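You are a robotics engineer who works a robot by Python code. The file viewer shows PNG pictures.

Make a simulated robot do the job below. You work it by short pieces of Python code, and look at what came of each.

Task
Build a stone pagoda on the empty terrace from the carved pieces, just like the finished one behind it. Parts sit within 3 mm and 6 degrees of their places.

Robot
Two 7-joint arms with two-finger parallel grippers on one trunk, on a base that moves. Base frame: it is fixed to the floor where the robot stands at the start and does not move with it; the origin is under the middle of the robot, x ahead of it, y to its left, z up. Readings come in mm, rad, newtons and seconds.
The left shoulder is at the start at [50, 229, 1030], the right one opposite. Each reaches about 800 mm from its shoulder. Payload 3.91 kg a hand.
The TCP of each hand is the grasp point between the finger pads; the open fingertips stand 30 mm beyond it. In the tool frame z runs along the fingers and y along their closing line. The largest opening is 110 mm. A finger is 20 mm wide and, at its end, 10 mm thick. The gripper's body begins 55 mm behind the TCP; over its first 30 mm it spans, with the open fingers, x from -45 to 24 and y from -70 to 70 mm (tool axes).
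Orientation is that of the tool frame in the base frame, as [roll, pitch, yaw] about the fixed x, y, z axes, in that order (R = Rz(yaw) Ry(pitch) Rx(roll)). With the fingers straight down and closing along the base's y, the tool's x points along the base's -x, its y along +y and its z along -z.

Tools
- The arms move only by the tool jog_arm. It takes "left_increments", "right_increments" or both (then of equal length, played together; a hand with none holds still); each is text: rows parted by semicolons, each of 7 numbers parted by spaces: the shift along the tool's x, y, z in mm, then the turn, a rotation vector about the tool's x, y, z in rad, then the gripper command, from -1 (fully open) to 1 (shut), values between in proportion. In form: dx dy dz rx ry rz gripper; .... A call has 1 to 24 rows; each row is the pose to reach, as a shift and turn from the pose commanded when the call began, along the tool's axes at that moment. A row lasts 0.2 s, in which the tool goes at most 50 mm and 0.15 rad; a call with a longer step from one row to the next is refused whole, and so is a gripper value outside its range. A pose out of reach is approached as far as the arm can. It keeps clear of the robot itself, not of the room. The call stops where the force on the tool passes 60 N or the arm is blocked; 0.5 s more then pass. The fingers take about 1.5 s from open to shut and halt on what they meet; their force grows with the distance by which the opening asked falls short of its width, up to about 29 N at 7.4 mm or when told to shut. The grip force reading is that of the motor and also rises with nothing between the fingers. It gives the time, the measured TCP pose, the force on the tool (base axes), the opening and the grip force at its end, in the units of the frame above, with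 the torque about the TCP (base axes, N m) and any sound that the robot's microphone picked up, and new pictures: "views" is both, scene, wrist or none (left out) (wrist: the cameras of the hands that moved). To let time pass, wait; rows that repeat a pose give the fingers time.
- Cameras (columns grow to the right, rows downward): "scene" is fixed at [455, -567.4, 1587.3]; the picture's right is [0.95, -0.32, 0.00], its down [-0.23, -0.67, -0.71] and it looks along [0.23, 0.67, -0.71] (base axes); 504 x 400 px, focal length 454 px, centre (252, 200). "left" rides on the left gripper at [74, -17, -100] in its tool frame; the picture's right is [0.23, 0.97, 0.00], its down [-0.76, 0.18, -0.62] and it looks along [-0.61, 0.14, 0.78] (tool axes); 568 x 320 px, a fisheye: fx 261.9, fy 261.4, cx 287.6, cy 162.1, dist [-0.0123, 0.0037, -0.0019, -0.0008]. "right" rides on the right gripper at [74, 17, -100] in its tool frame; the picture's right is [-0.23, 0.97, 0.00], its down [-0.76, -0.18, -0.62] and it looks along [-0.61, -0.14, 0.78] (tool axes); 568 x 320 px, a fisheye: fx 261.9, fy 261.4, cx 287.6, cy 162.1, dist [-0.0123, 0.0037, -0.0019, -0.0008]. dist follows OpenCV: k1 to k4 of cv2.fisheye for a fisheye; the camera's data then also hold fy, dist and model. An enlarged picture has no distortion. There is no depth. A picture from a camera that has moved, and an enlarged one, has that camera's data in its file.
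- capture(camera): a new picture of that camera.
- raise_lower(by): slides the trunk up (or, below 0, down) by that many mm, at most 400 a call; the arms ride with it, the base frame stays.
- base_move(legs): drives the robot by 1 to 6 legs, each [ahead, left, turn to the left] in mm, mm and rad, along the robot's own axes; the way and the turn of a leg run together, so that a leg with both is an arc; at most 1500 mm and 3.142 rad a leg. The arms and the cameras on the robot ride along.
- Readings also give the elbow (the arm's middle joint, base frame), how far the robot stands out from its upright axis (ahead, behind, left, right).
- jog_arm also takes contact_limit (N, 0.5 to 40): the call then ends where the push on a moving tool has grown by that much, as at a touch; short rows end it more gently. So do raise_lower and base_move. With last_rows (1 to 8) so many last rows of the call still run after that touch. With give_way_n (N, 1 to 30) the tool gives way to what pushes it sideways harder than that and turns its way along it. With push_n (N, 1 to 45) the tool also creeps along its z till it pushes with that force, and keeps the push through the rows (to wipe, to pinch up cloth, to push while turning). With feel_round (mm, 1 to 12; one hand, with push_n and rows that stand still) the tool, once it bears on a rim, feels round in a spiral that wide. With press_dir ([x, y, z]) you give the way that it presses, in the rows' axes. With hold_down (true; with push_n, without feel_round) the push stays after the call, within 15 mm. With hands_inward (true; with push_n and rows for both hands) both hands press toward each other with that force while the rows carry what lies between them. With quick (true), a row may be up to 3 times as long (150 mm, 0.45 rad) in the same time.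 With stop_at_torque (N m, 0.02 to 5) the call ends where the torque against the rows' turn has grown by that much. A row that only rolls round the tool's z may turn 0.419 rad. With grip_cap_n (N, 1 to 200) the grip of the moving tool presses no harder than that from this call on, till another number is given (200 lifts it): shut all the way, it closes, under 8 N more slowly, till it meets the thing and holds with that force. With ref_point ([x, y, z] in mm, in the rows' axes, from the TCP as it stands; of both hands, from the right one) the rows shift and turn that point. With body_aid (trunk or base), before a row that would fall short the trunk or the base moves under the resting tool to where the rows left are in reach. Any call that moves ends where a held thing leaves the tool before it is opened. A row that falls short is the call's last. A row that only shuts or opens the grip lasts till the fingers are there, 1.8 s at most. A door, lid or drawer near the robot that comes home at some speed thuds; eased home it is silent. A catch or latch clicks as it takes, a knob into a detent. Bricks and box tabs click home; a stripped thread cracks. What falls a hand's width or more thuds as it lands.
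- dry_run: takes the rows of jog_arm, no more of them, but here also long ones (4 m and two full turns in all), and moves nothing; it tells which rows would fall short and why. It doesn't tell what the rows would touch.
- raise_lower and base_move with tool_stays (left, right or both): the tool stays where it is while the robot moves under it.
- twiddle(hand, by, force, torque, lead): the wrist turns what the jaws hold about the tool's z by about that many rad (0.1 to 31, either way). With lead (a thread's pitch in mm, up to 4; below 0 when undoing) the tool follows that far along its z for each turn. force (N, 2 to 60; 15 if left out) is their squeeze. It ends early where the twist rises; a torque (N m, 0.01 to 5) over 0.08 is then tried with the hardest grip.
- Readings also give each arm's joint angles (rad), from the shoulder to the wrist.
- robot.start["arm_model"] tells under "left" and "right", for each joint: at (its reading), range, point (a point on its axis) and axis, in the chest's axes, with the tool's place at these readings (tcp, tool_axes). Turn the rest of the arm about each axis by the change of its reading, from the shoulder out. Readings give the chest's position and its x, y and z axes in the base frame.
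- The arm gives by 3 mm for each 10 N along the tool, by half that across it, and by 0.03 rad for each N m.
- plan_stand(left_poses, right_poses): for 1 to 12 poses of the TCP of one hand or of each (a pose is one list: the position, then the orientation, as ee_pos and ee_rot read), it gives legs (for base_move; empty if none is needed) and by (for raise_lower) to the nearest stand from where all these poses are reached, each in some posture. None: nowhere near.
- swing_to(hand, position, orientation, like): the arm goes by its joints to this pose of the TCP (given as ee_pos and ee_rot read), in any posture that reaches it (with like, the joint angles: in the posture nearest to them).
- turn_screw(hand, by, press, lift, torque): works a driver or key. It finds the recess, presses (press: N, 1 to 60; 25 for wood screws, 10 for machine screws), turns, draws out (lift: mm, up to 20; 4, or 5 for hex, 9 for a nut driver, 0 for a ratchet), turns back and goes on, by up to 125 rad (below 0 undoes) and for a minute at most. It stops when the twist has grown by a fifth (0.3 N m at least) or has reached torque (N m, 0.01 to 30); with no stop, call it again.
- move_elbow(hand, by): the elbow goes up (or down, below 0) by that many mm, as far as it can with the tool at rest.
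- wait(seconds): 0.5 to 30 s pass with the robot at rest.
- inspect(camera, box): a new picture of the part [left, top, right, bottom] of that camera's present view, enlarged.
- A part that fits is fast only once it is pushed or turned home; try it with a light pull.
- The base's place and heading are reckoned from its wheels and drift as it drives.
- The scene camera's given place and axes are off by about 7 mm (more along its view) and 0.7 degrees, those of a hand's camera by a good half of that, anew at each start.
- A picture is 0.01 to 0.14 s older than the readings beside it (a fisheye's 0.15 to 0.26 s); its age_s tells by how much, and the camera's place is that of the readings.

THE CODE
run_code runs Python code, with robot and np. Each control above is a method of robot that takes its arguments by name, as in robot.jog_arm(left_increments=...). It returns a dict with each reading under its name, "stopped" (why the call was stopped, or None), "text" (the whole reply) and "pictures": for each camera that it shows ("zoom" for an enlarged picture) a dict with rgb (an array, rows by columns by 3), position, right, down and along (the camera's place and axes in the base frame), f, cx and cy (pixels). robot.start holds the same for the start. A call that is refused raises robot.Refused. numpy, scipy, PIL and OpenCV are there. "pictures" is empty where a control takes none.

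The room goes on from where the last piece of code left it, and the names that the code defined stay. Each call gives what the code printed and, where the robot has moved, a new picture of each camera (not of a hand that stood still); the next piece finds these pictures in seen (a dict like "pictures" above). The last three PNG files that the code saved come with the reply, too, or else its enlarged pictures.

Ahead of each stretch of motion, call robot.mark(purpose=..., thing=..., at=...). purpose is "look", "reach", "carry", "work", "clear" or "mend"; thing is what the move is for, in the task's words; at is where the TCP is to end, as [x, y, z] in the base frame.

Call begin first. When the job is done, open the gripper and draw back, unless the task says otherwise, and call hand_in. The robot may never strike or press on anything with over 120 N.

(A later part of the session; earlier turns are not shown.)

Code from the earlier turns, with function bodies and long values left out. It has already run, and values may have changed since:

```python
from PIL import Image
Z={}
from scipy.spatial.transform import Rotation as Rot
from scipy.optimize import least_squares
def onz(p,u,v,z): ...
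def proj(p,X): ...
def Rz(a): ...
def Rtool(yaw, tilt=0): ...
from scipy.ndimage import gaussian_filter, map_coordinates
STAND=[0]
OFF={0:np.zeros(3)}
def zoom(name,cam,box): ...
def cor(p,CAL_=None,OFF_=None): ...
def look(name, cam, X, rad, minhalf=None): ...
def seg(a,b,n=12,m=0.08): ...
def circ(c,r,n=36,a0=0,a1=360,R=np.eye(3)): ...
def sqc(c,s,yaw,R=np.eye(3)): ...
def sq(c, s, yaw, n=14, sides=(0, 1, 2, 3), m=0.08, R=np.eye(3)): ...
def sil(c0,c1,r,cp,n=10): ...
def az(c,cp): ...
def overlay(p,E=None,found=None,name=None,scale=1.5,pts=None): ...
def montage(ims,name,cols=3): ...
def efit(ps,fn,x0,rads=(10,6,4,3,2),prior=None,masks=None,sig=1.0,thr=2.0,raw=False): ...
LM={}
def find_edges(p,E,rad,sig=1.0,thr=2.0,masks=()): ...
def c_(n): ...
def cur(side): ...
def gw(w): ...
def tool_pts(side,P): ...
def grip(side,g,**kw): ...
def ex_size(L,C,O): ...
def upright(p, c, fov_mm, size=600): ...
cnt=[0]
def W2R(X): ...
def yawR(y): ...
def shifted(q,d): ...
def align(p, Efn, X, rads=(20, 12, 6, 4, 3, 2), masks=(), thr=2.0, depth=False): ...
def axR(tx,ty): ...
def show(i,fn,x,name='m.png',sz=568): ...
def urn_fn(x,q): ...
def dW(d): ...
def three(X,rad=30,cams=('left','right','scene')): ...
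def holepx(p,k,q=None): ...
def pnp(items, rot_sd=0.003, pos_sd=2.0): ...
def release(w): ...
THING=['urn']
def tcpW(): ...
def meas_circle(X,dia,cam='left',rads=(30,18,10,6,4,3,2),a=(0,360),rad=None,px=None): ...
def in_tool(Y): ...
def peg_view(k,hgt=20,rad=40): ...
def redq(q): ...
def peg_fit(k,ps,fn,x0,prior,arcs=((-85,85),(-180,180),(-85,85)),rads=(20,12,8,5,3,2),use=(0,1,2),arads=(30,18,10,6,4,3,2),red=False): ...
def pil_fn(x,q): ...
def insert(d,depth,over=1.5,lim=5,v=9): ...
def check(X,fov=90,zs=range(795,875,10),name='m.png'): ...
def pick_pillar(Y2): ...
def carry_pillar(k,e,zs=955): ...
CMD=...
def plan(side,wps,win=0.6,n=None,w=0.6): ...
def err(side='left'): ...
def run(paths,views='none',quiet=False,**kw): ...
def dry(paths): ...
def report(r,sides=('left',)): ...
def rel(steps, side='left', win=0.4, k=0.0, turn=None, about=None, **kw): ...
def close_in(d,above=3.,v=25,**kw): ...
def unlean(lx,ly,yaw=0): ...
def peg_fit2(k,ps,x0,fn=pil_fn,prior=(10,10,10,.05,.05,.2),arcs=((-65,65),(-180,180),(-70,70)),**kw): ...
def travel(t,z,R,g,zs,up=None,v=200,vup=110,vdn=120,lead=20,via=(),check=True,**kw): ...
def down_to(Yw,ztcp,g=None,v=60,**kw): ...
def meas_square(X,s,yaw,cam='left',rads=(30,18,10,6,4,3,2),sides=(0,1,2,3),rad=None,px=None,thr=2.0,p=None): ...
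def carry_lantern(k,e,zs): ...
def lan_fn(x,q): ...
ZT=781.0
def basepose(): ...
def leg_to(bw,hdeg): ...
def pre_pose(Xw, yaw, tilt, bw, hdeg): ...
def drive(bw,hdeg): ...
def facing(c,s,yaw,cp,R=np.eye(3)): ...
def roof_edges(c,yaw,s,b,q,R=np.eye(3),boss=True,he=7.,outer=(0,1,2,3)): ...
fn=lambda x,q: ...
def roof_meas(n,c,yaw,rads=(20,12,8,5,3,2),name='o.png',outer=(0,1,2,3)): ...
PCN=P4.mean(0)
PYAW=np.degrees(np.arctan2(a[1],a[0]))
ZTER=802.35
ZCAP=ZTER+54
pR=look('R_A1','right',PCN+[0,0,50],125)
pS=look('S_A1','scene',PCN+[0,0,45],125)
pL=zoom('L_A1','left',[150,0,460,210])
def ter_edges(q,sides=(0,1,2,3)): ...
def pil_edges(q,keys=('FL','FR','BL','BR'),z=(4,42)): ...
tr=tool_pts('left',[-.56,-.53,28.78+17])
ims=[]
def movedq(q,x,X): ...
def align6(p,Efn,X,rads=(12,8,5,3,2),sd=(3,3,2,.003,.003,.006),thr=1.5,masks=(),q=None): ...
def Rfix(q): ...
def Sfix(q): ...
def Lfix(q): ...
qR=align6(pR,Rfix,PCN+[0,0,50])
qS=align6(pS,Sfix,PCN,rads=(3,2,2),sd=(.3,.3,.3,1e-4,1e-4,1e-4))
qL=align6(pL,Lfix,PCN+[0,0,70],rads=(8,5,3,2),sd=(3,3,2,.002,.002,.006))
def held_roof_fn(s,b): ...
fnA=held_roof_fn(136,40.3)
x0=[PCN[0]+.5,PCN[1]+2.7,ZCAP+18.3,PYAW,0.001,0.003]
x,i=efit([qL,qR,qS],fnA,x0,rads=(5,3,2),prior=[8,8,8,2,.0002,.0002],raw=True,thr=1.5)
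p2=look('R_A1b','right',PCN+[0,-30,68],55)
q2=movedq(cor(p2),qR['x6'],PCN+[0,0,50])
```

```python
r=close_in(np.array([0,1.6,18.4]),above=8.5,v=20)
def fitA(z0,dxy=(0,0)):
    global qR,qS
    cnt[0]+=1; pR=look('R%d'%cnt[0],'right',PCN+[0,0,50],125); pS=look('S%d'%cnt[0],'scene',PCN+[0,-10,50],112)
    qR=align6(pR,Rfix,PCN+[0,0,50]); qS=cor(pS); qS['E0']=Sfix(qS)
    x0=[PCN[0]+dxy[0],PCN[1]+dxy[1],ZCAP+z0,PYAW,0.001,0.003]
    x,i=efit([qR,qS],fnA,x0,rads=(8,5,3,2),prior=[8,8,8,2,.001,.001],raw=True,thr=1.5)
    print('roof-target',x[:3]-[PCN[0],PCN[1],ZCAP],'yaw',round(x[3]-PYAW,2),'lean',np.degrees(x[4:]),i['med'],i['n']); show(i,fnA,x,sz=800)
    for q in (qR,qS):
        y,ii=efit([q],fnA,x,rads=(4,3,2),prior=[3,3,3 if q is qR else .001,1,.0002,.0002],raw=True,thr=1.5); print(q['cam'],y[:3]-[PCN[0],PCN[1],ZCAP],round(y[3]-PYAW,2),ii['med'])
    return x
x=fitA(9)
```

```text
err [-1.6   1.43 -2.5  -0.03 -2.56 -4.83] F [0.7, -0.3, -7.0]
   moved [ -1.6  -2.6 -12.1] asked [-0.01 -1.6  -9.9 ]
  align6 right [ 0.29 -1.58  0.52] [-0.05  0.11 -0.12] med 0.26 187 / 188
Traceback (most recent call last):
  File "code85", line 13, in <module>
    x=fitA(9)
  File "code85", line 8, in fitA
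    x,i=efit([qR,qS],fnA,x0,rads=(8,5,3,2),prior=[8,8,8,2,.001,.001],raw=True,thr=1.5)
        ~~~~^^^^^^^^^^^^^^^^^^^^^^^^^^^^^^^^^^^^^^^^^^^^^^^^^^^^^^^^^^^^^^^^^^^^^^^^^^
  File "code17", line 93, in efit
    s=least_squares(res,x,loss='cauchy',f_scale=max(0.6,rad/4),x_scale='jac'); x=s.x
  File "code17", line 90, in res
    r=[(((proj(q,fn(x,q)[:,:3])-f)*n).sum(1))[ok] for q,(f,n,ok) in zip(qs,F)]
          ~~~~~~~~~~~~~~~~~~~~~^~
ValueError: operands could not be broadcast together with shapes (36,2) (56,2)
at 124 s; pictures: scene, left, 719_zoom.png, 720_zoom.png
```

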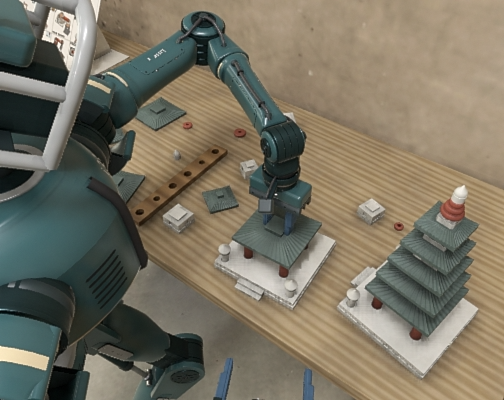

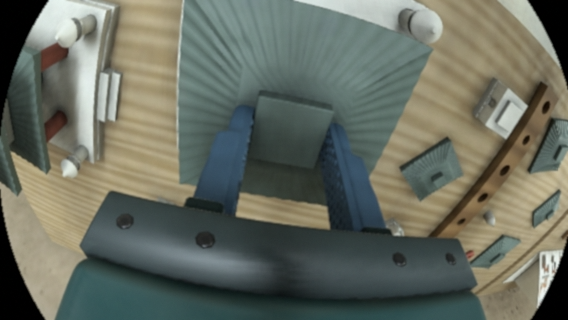

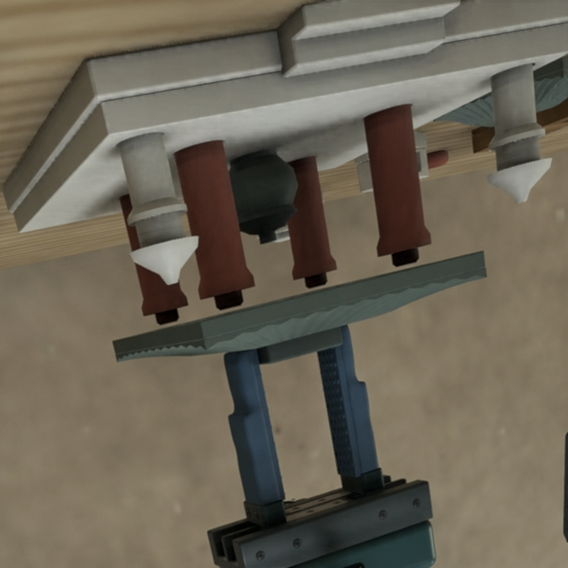

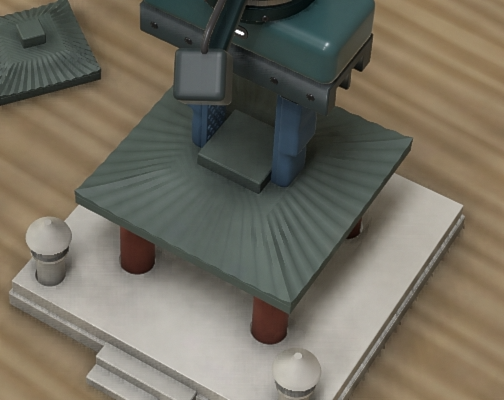

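```python
def held_roof_fn(s,ref,he=7.):
    ref=np.array(ref,float)
    def fn(x,q):
        c=x[:3]; R=axR(x[4],x[5]); cp=q['position']; ax=R[:,2]; f=facing(ref[:3],s,ref[3],cp); nf=[k for k in range(4) if k not in f]
        if q['cam']=='right':
            C=sqc(c,s,x[3],R); C0=sqc(ref[:3],s,ref[3]); E=[sq(c,s,x[3],24,nf if cp[2]<ref[2] else f,R=R,m=.04)]
            if cp[2]<ref[2]-25: E.append(sq(c,s,x[3],20,f,R=R,m=.06))
            o=np.argsort([((az(cp,k)-az(cp,ref)+180)%360) for k in C0]); E+=[seg(C[k]+ax*1.2,C[k]+ax*8,10,0) for k in(o[0],o[-1])]
            return np.vstack(E)
        E=[sq(c+ax*he,s,x[3],12,nf,m=.2,R=R)] if nf else []
        if f: E.append(sq(c,s,x[3],30,f,R=R,m=.04))
        return np.vstack(E)
    return fn
def fitA(z0,dxy=(0,0)):
    global qR,qS
    cnt[0]+=1; pR=look('R%d'%cnt[0],'right',PCN+[0,0,50],125); pS=look('S%d'%cnt[0],'scene',PCN+[0,-10,50],112)
    qR=align6(pR,Rfix,PCN+[0,0,50]); qS=cor(pS); qS['E0']=Sfix(qS)
    x0=[PCN[0]+dxy[0],PCN[1]+dxy[1],ZCAP+z0,PYAW,0.001,0.003]; fnA=held_roof_fn(136,x0)
    x,i=efit([qR,qS],fnA,x0,rads=(8,5,3,2),prior=[8,8,8,2,.001,.001],raw=True,thr=1.5)
    print('roof-target',x[:3]-[PCN[0],PCN[1],ZCAP],'yaw',round(x[3]-PYAW,2),'lean',np.degrees(x[4:]),i['med'],i['n']); show(i,fnA,x,sz=800)
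    for q in (qR,qS):
        y,ii=efit([q],fnA,x,rads=(4,3,2),prior=[3,3,3 if q is qR else .001,1,.0002,.0002],raw=True,thr=1.5); print(q['cam'],y[:3]-[PCN[0],PCN[1],ZCAP],round(y[3]-PYAW,2),ii['med'])
    return x
x=fitA(8)
```

```text
align6 right [ 0.29 -1.57  0.52] [-0.05  0.11 -0.12] med 0.25 187 / 188
roof-target [1.46 2.94 7.78] yaw -1.21 lean [0.07 0.19] 0.18 [68, 69]
right [1.49 2.95 7.78] -1.19 0.05
scene [1.54 2.64 7.78] -1.51 0.49
at 124 s; pictures: m.png
```

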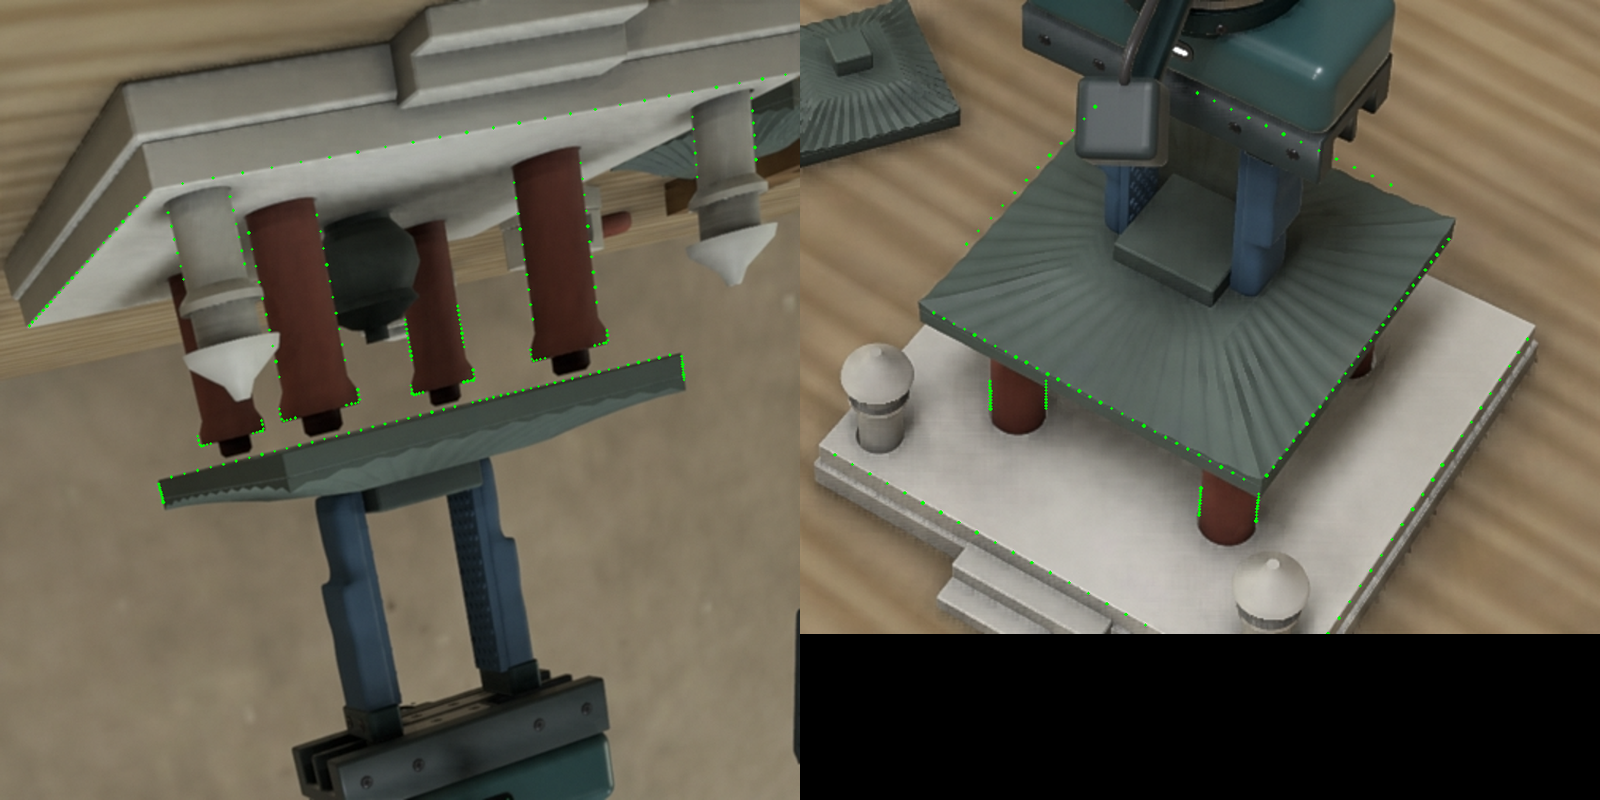

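```python
x=fitA(7.8,(-1.3,-1.8))
```

```text
align6 right [ 0.3  -1.56  0.52] [-0.05  0.11 -0.12] med 0.25 187 / 188
roof-target [-1.22 -1.46  7.78] yaw -0.38 lean [0.06 0.18] 0.13 [58, 79]
right [ 0.25 -0.67  7.78] 0.23 0.06
scene [-1.29 -1.43  7.78] -0.3 0.15
at 124 s; pictures: m.png
```

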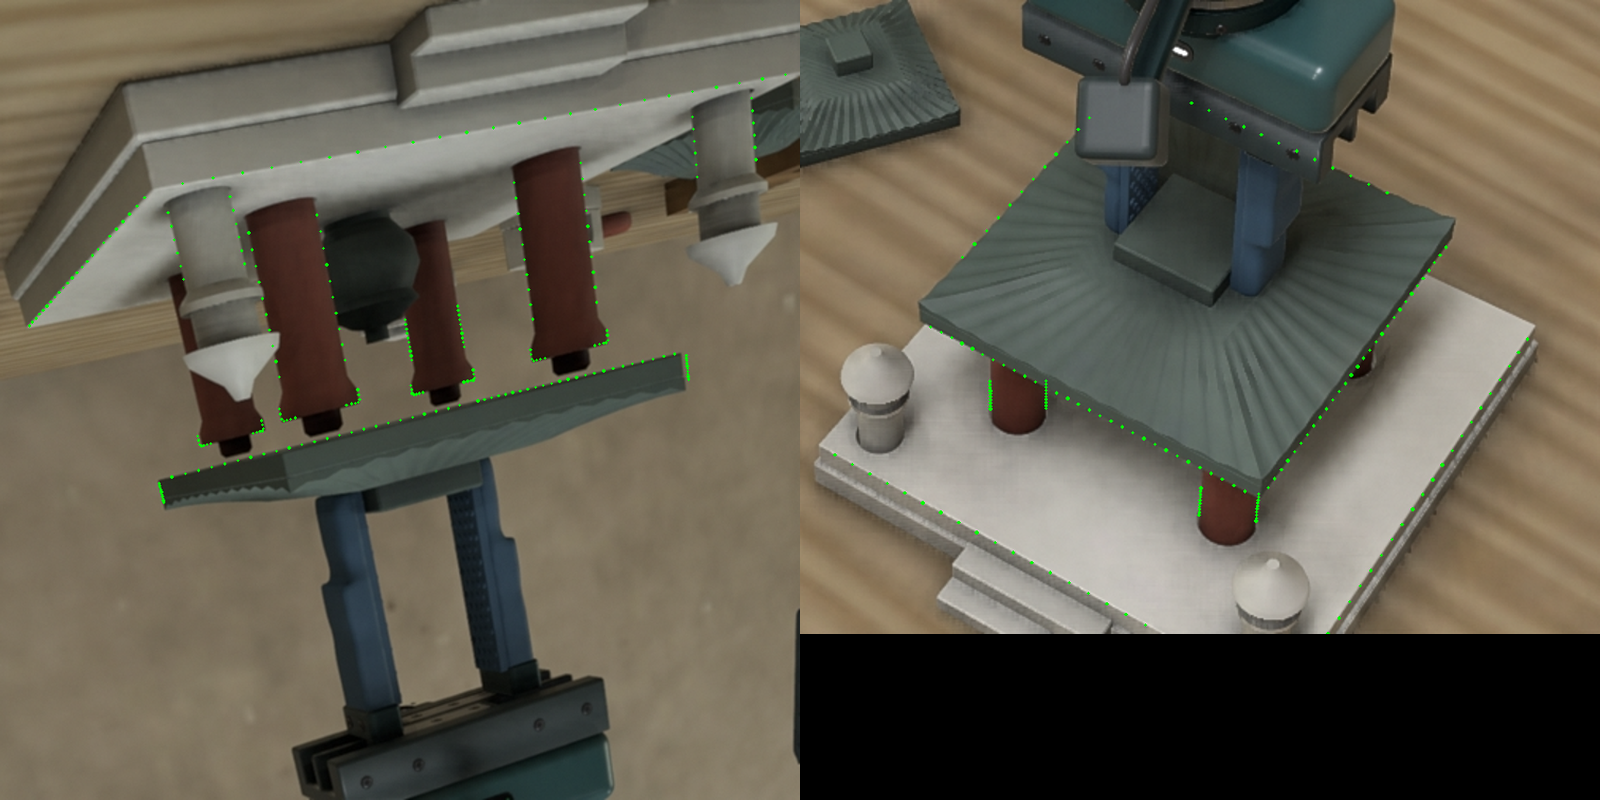

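```python
r=rel([([0.85,1.5,-0.8],None,6),([0.85,1.5,-10.8],None,7)],contact_limit=7)
x=fitA(0)
```

```text
left t 126.7 pos [703.8   0.5 903.3] yaw 37.62 z [0.0018, 0.0009, -1.0] F [0.1, 0.5, -5.9] T [0.14, 0.0, 0.01] w 40.0 gf 28.8
   q [1.709, 0.922, -1.888, 2.098, 1.534, -1.353, 2.086] elbow [641.7, 285.1, 1163.0] chest [279.2, -97.1, 1138.3]
STOPPED stopped in row 11 (left hand): the force on the tool changed by as much as was asked; the commanded pose now lies on the row's line, as far along as the tool got
    ["stopped in row 11 (left hand): the force on the tool changed by as much as was asked; the commanded pose now lies on the row's line, as far along as the tool got"]
   err [ 0.    0.    0.    0.9  -1.83 -4.83] F [0.1, 0.5, -5.9]
   moved [ 1.9  1.8 -6.3] asked [  0.86   1.5  -10.8 ]
  align6 right [ 0.02 -2.67  0.81] [ 0.07 -0.   -0.24] med 0.26 187 / 188
roof-target [0.04 0.55 0.62] yaw -0.34 lean [-0.01 -0.  ] 0.19 [68, 76]
right [0.17 0.29 0.63] -0.14 0.13
scene [-0.09  0.56  0.62] -0.31 0.11
at 127 s; pictures: scene, left, m.png
```

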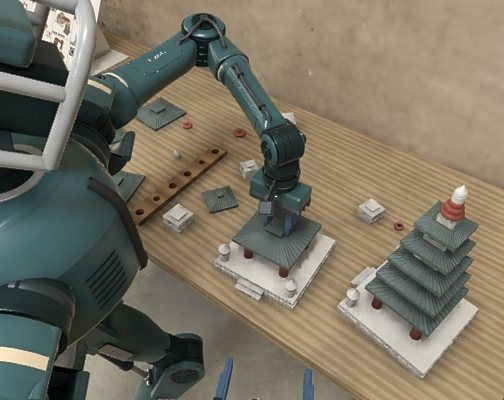

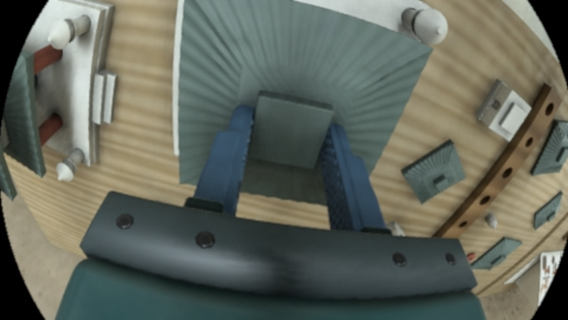

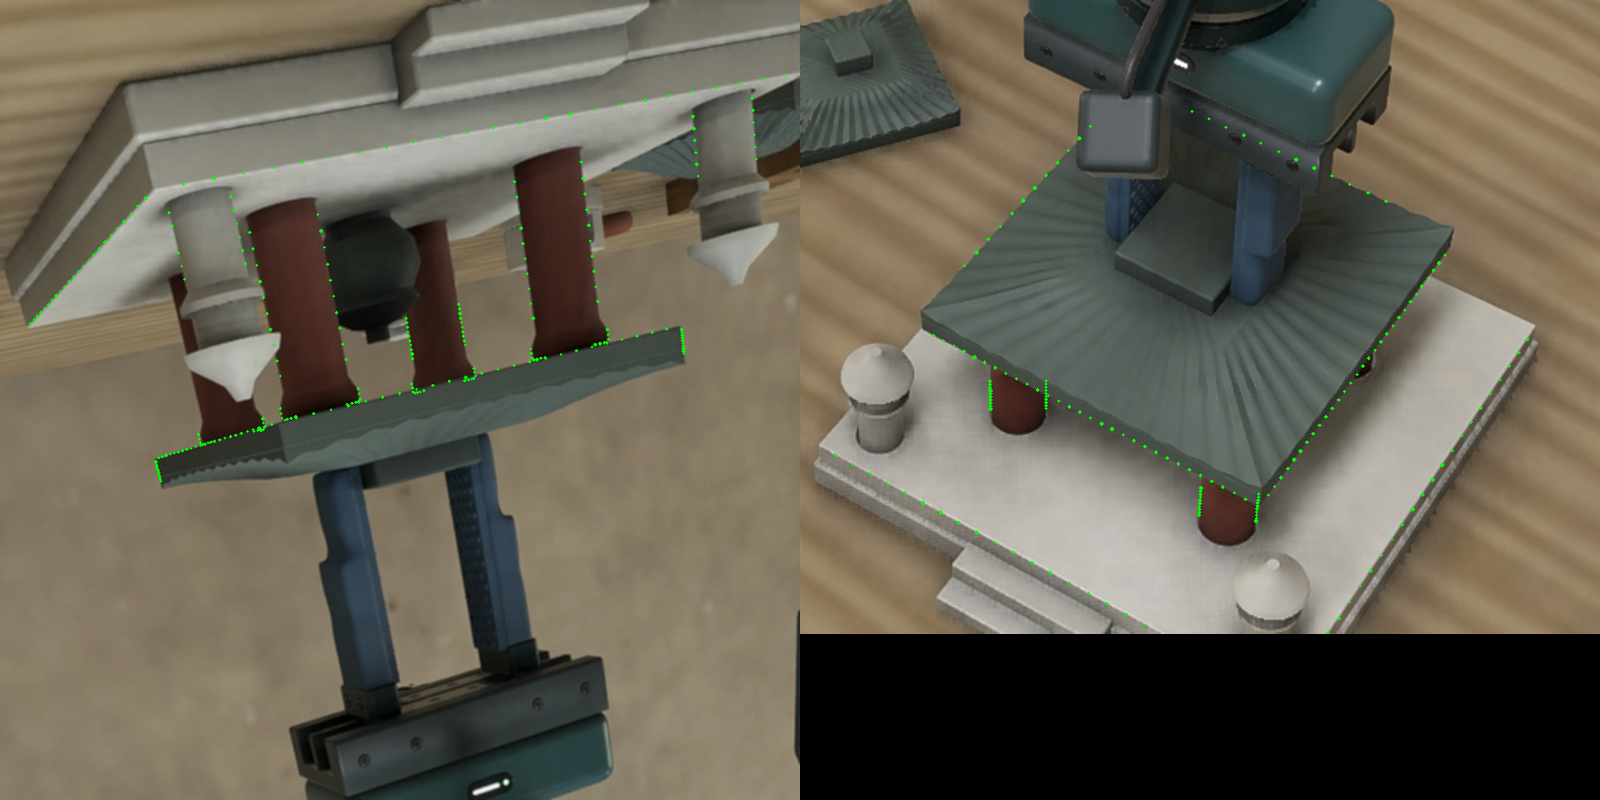

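```python
def set_down(w,dz=1.2):
    robot.mark(purpose='clear',thing=THING[0],at=(cur('left')[0]+[0,0,40]).tolist())
    p0,R0=CMD['left']; p=p0-[0,0,dz]
    return run({'left':[(p,R0,1.),(p,R0,1.),(p,R0,gw(w))]})
r=set_down(54)
ST={'st2':dict(s=57.3),'st1':dict(s=50.67),'st3':dict(s=44.0),'st4':dict(s=37.5)}
ZST=808.7
for n,nm,pts,yw in [('st2','a',[(321,172),(435,164),(456,232),(341,240)],78.3),('st3','c',[(113,126),(191,80),(273,144),(194,192)],17)]:
    X=np.mean([onz(c_(nm),u,v,ZST) for u,v in pts],0); Y,Y2,yw,im=meas_square(X,ST[n]['s'],yw,rads=(5,3,2),p=Z[nm]); LM[n]=Y; ST[n]['yaw']=yw
ST['st1']['yaw']=32.3; ST['st4']['yaw']=1.4
def tcp_for(X,R,zt):   # TCP such that world point X lies on the tool axis, zt beyond the TCP
    return np.array(X)-R[:,2]*zt
THING[0]='largest storey'; Rg=Rtool(yawR(ST['st2']['yaw']),19)
gp=tcp_for([*LM['st2'][:2],ZT+19],Rg,23); t=W2R(gp); print(t)
robot.mark(purpose='reach',thing=THING[0],at=t.tolist())
r=travel(t+[-2,-10,0],t[2]+48,Rg,gw(82),zs=935,up=28,lead=30,vdn=100)
```

```text
left t 127.5 pos [703.3  -0.7 902.5] yaw 37.45 z [0.0019, 0.0007, -1.0] F [-0.8, -0.1, 1.3] T [-0.07, -0.02, -0.04] w 54.0 gf 0.3
   q [1.707, 0.92, -1.887, 2.098, 1.536, -1.351, 2.086] elbow [643.8, 288.3, 1158.3] chest [278.9, -97.1, 1138.4]
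   err [-0.5  -1.2   0.4   0.75 -1.95 -7.83] F [-0.8, -0.1, 1.3]
square at [894.36 441.97 808.7 ] d [-0.2  -0.71] size 57.10 yaw 78.66 by size [895.94 445.56 805.93] 0.3 [64]
square at [957.67  44.9  808.7 ] d [ 0.11 -0.3 ] size 44.29 yaw 17.08 by size [954.34  40.89 813.8 ] 0.03 [64]
[897.45 430.65 821.75]
19 rows; every row is in reach
left t 131.6 pos [896.4 418.7 868.6] yaw 78.06 z [0.0698, 0.3145, -0.9467] F [0.2, 0.1, -0.5] T [0.03, -0.02, -0.02] w 81.4 gf 0.1
   q [1.559, 1.162, -1.92, 0.941, 1.442, -1.229, 1.482] elbow [592.6, 342.4, 1131.7] chest [278.5, -98.1, 1140.7]
   err [ 0.95 -1.95 -1.15 -4.23 -2.59 -6.31] F [0.2, 0.1, -0.5]
at 132 s; pictures: scene, left
```

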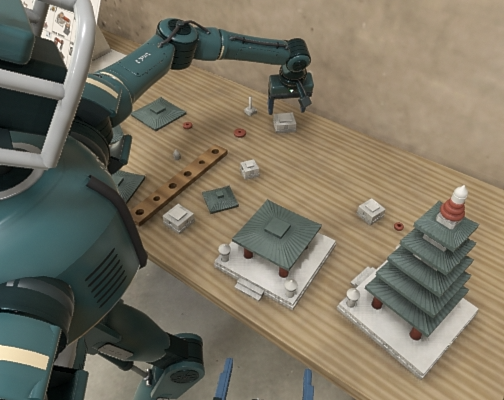

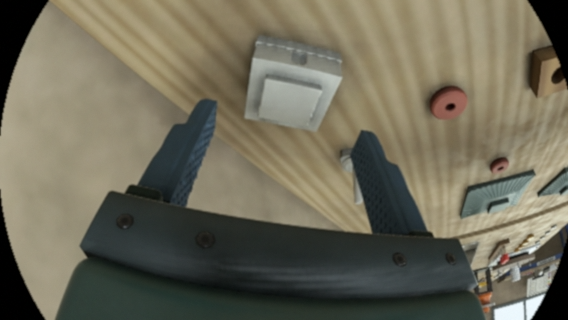

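```python
xA=fitA(0,(0,.5))
def boss_edges(c,yaw,b,q,h=9.,ch=.7,base=True):
    # c: centre of the boss's foot
    c=np.array(c,float); cp=q['position']; f=facing(c,b,yaw,cp); nf=[k for k in range(4) if k not in f]; E=[]
    if f and base: E.append(sq(c,b,yaw,14,f,m=.1))
    if f: E.append(sq(c+[0,0,h-ch*.5],b-ch,yaw,14,f,m=.1))
    if nf and cp[2]>c[2]+h: E.append(sq(c+[0,0,h-ch*.3],b-ch*1.4,yaw,14,nf,m=.1))
    return np.vstack(E)
p=look('S_bossA','scene',xA[:3]+[0,0,22],38)
fn=lambda x,q: boss_edges([x[0],x[1],ZCAP+17],x[2],x[3],q,x[4])
x,i=efit(p,fn,[*xA[:2],xA[3],40.5,9],rads=(6,4,3,2),prior=[3,3,1,1,.5],thr=.6); print('boss',x[:2]-PCN[:2],x[2]-PYAW,x[3:],i['med'],i['n']); ims=[i['ims'][0]]
Y,Y2,yw,im=meas_square(LM['st2'],57.3,78.5); ims.append(im); print('in tool',in_tool(Y2),'tool yaw',np.degrees(np.arctan2(-cur('left')[1][0,1],cur('left')[1][1,1])+OFF[2][2]))
montage(ims,'o.png')
```

```text
align6 right [ 0.28 -1.83  0.75] [ 0.05  0.03 -0.18] med 0.24 178 / 188
roof-target [-0.31  0.3   0.4 ] yaw -0.6 lean [-0.01 -0.03] 0.21 [68, 80]
right [0.05 0.27 0.41] -0.25 0.15
scene [-0.4  0.3  0.4] -0.62 0.12
boss [-0.3   0.39] -0.4599226005978707 [40.34  7.8 ] 0.22 [84]
square at [893.81 441.22 808.7 ] d [-0.55 -0.74] size 56.18 yaw 78.66 by size [893.94 443.65 806.12] 0.3 [64]
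in tool [ 0.29  2.42 65.89] tool yaw 78.2977322621988
at 132 s; pictures: m.png, o.png
```

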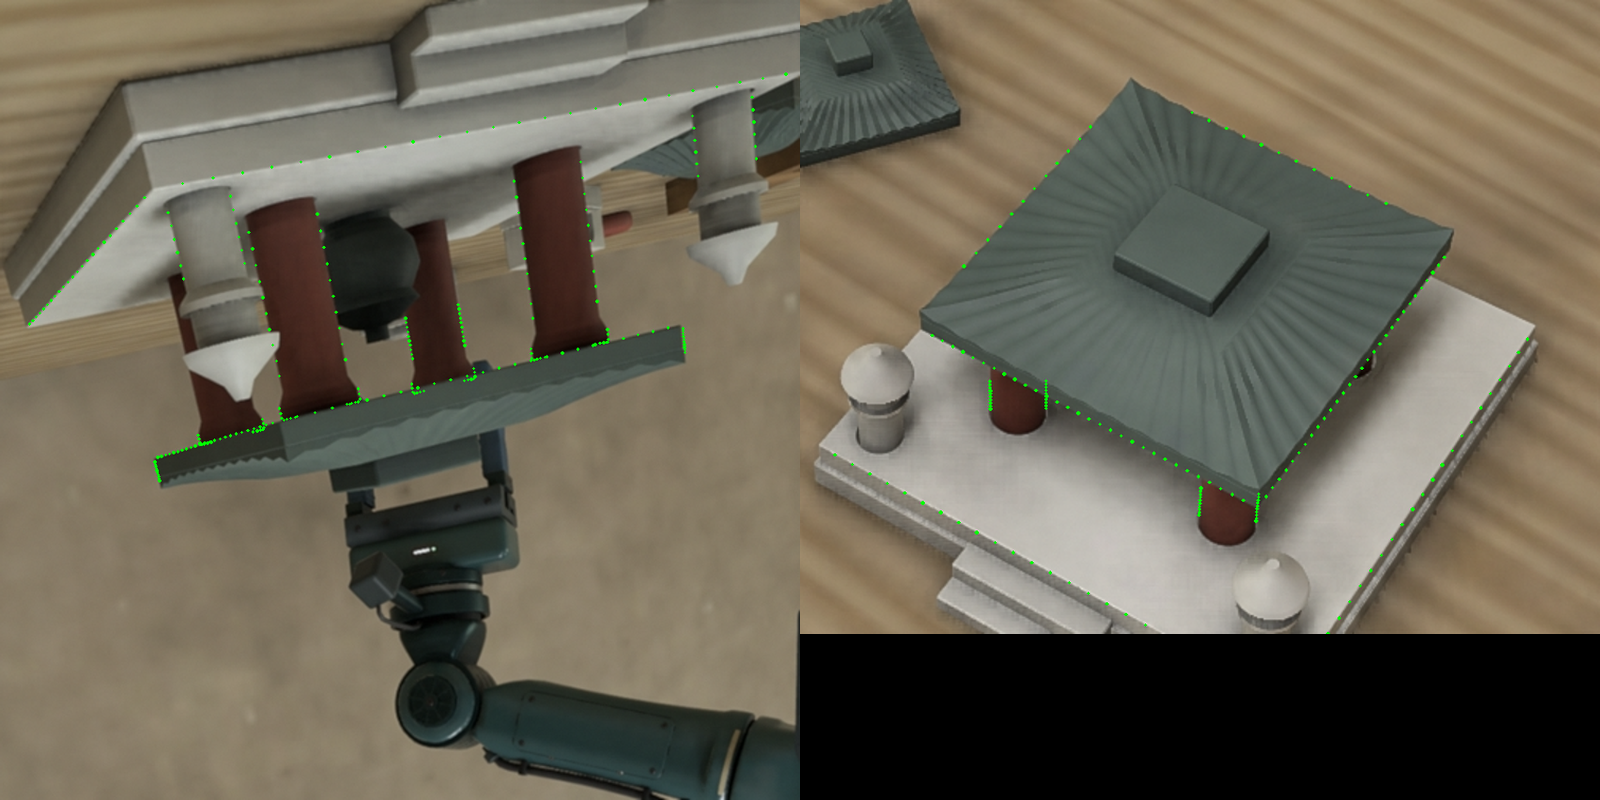

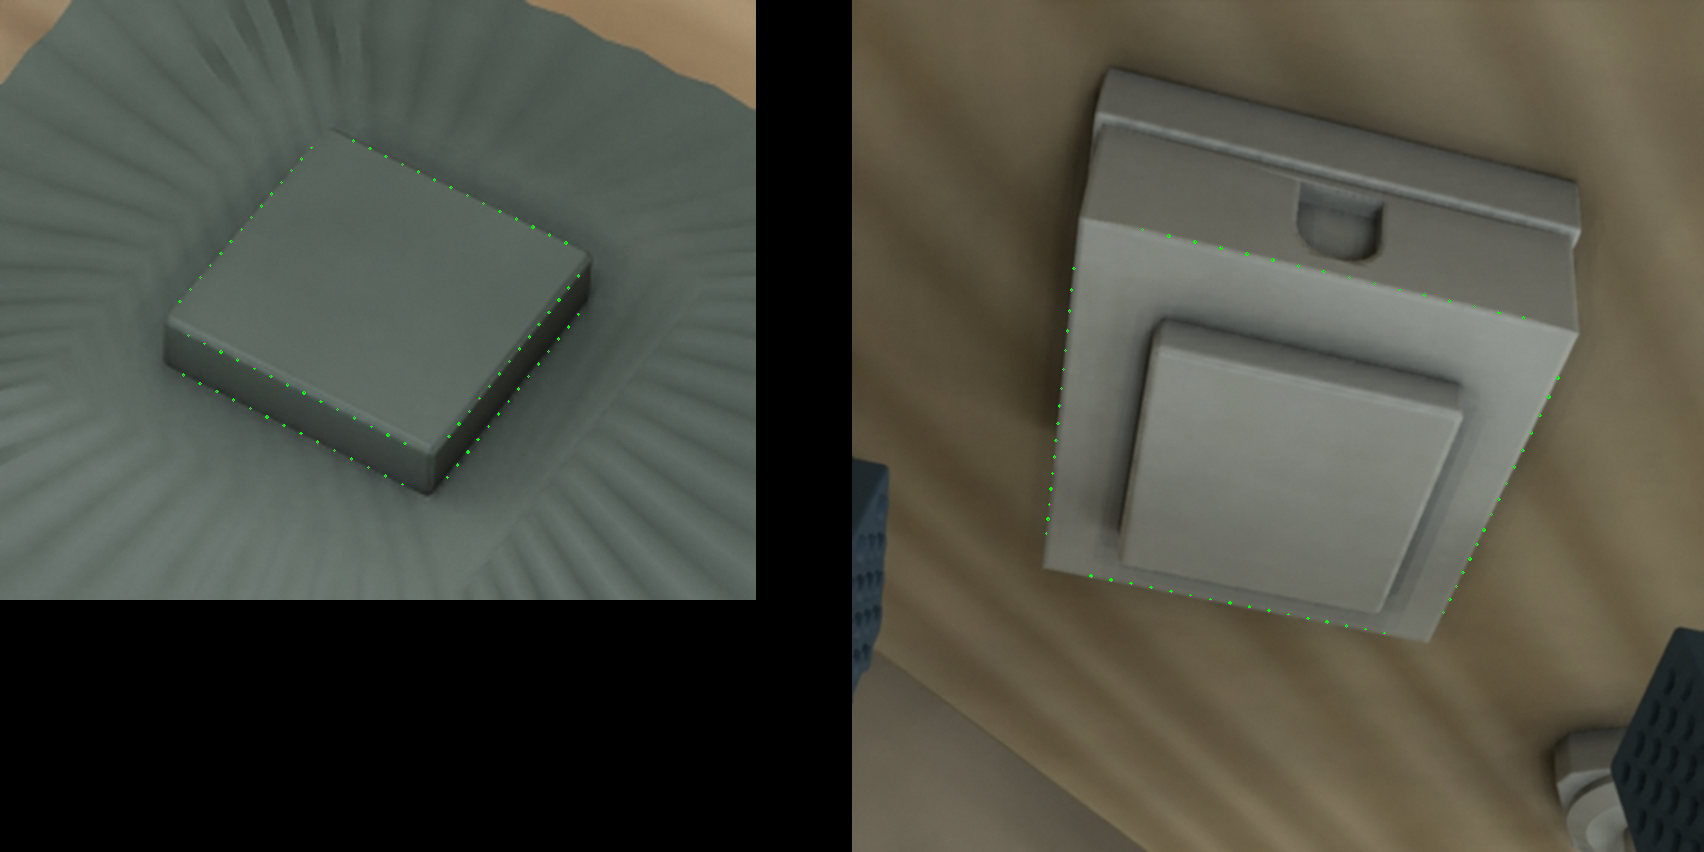

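```python
ST['st2']['s']=57.05; ST['st1']['s']=50.55
def toolyaw(): R=cur('left')[1]; return np.degrees(np.arctan2(-R[0,1],R[1,1])+OFF[STAND[0]][2])
def RW(): return Rz(np.degrees(OFF[STAND[0]][2]))@cur('left')[1]
def storey_down(n,Y2,yw,zt=23,drop=8.7,extra=10):
    gp=tcp_for(Y2-[0,0,drop],RW(),zt); dy=(yw-toolyaw()+45)%90-45
    r=down_to(gp,gp[2],g=gw(ST[n]['s']+2+extra+4),v=55,turn=np.radians([0,0,dy]) if abs(dy)>.6 else None)
    Y,Y2,yw,im=meas_square(Y2,ST[n]['s'],yw,rads=(20,12,6,4,3,2)); im.save('o.png'); e=in_tool(Y2-[0,0,drop]); print('in tool',e,'yaw-tool %.2f'%((yw-toolyaw()+45)%90-45)); return Y2,yw,e
Y,Y2,yw,im=meas_square(LM['st2'],57.05,78.6)
Y2,yw,e=storey_down('st2',Y2,yw)
```

```text
square at [893.78 441.26 808.7 ] d [-0.58 -0.7 ] size 56.22 yaw 78.69 by size [893.88 443.06 806.78] 0.29 [64]
   err [-0.85 -1.28 -0.81 -1.1  -2.28 -6.99] F [-0.2, -0.6, 0.1]
   moved [ -1.3  13.8 -48.4] asked [  0.5   13.14 -48.74]
square at [895.64 444.13 806.78] d [1.76 1.07] size 58.06 yaw 78.61 by size [895.53 442.19 808.19] 0.18 [61]
in tool [ 0.47 -3.71 21.75] yaw-tool 0.35
at 133 s; pictures: scene, left, o.png
```

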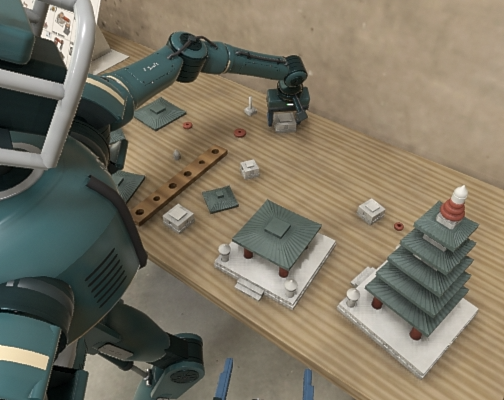

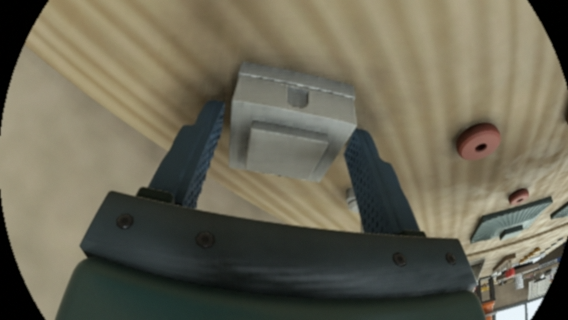

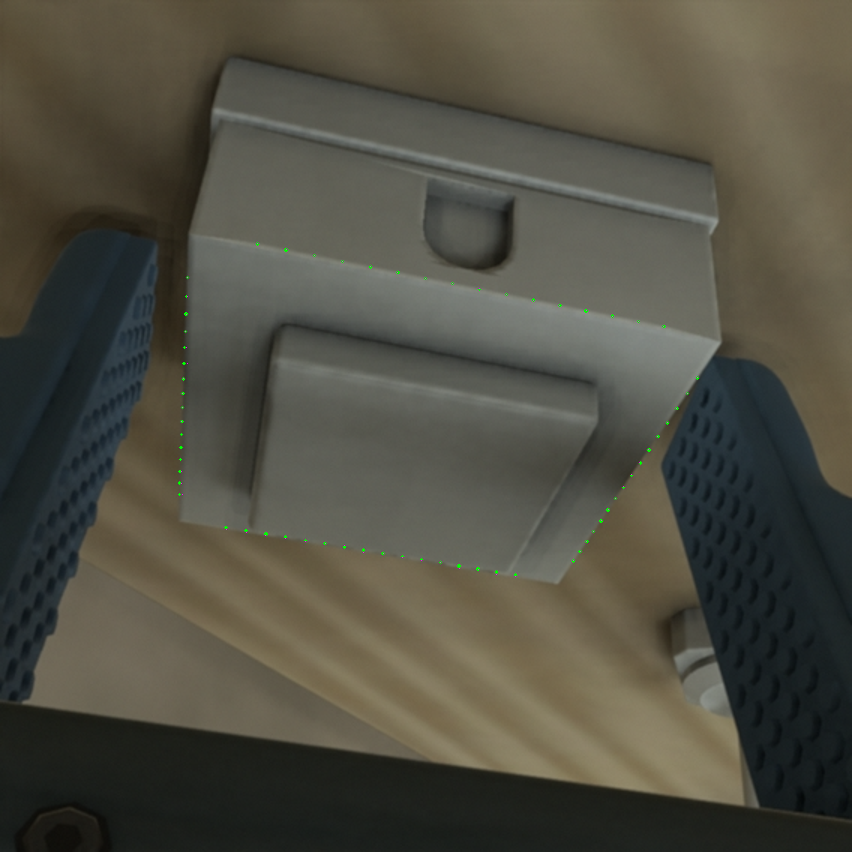

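```python
r=grip('left',1.)
Y,Y2,yw,im=meas_square(Y2+RW()@[0,3.7,0],57.05,yw,rads=(20,12,6,4,3,2)); im.save('o.png')
eb=in_tool(Y2-[0,0,27.7]); dyaw=yw-toolyaw(); print('bottom in tool',eb,'dyaw',dyaw,'w',r['left_gripper_width'])
assert 54<r['left_gripper_width']<60
TOP=dict(c=np.array([PCN[0]-.3,PCN[1]+.35,ZCAP+17]),yaw=PYAW-.45,b=40.3,h=8.5)   # seat of the next piece
def hover_pose(eb,dyaw,gap,Rnow=None):
    # tool pose (reported) that holds the piece's bottom centre 'gap' over the seat
    turn=(TOP['yaw']-(toolyaw()+dyaw)+45)%90-45 if Rnow is None else Rnow
    R=Rz(turn)@CMD['left'][1]; return W2R(TOP['c']+[0,0,gap])-(Rz(turn)@cur('left')[1])@eb,R
t,Rp=hover_pose(eb,dyaw,20); print(t,np.degrees(np.arctan2(-Rp[0,1],Rp[1,1])))
robot.mark(purpose='carry',thing=THING[0],at=(t-[0,0,20]).tolist())
r=travel(t,t[2],Rp,None,zs=t[2]+25,up=50,vup=100,v=180,vdn=60,lead=8)
```

```text
left t 135.1 pos [895.4 432.5 820.4] yaw 78.10 z [0.0682, 0.3168, -0.946] F [-0.3, -0.3, -0.3] T [-0.03, 0.04, 0.03] w 58.4 gf 29.1
   q [1.4, 1.091, -1.894, 0.78, 1.513, -1.108, 1.417] elbow [606.2, 325.2, 1107.9] chest [278.4, -98.1, 1140.7]
square at [894.31 442.59 808.18] d [ 2.4  -0.35] size 57.13 yaw 78.24 by size [894.3  442.44 808.29] 0.27 [59]
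bottom in tool [ 6.71 -2.16 39.78] dyaw -0.09691856029523649 w 58.4
[696.66  -3.   933.16] 37.86833849100902
24 rows; every row is in reach
left t 140.1 pos [697.9  -2.9 933.6] yaw 37.71 z [0.2577, 0.2011, -0.9451] F [-0.2, -0.2, -2.2] T [-0.02, 0.0, 0.03] w 58.4 gf 27.8
   q [1.763, 0.792, -1.876, 2.232, 1.337, -1.592, 2.361] elbow [660.5, 253.4, 1174.9] chest [278.6, -96.6, 1139.6]
   err [ 1.24  0.1   0.44  2.04 -0.17 -2.81] F [-0.2, -0.2, -2.2]
at 140 s; pictures: scene, left, o.png
```

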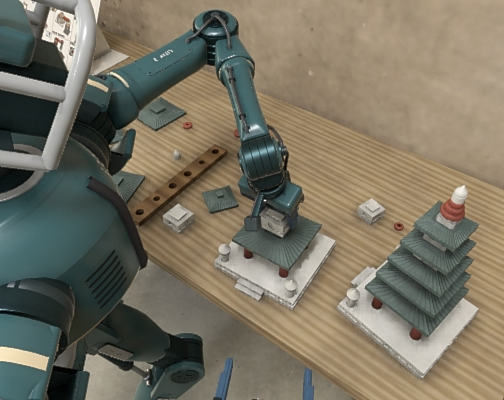

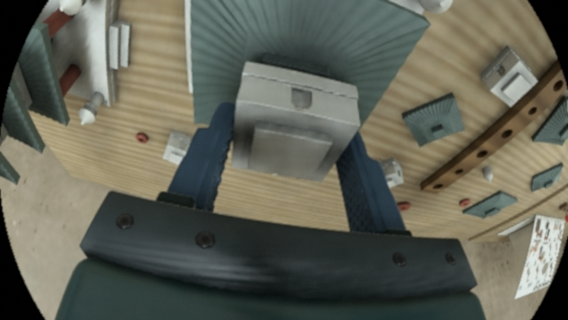

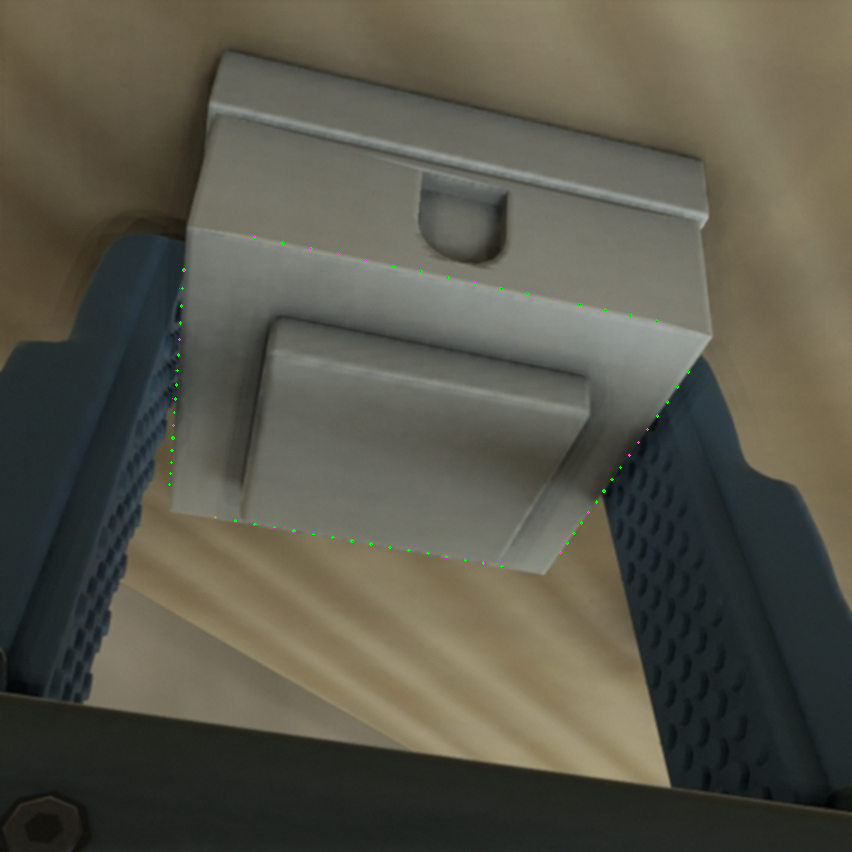

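```python
def views(X,rl=70,rr=75,rs=60):
    cnt[0]+=1; k=cnt[0]
    return look('L%d'%k,'left',X,rl),look('R%d'%k,'right',X,rr),look('S%d'%k,'scene',X,rs)
X=TOP['c']+[0,0,22]; pL,pR,pS=views(X,85,95,62)
cb=tool_pts('left',eb); print(cb-TOP['c'])
Y,Y2,yw,im=meas_square(cb+[0,0,27.7],57.05,TOP['yaw'],rads=(20,12,6,4,3,2)); print('bottom in tool',in_tool(Y2-[0,0,27.7]))
montage([Image.fromarray(pL['rgb']).resize((800,800),Image.BICUBIC),Image.fromarray(upright(pR,X,150,800)['rgb'])],'a.png')
Image.fromarray(pS['rgb']).resize((1008,800),Image.BICUBIC).save('b.png'); im.save('c.png')
```

```text
[ 1.25  0.29 20.46]
square at [698.92   3.19 921.51] d [-2.73  0.48] size 56.81 yaw 37.83 by size [699.24   3.54 921.17] 0.2 [64]
bottom in tool [ 8.13 -0.03 39.65]
at 140 s; pictures: a.png, b.png, c.png
```

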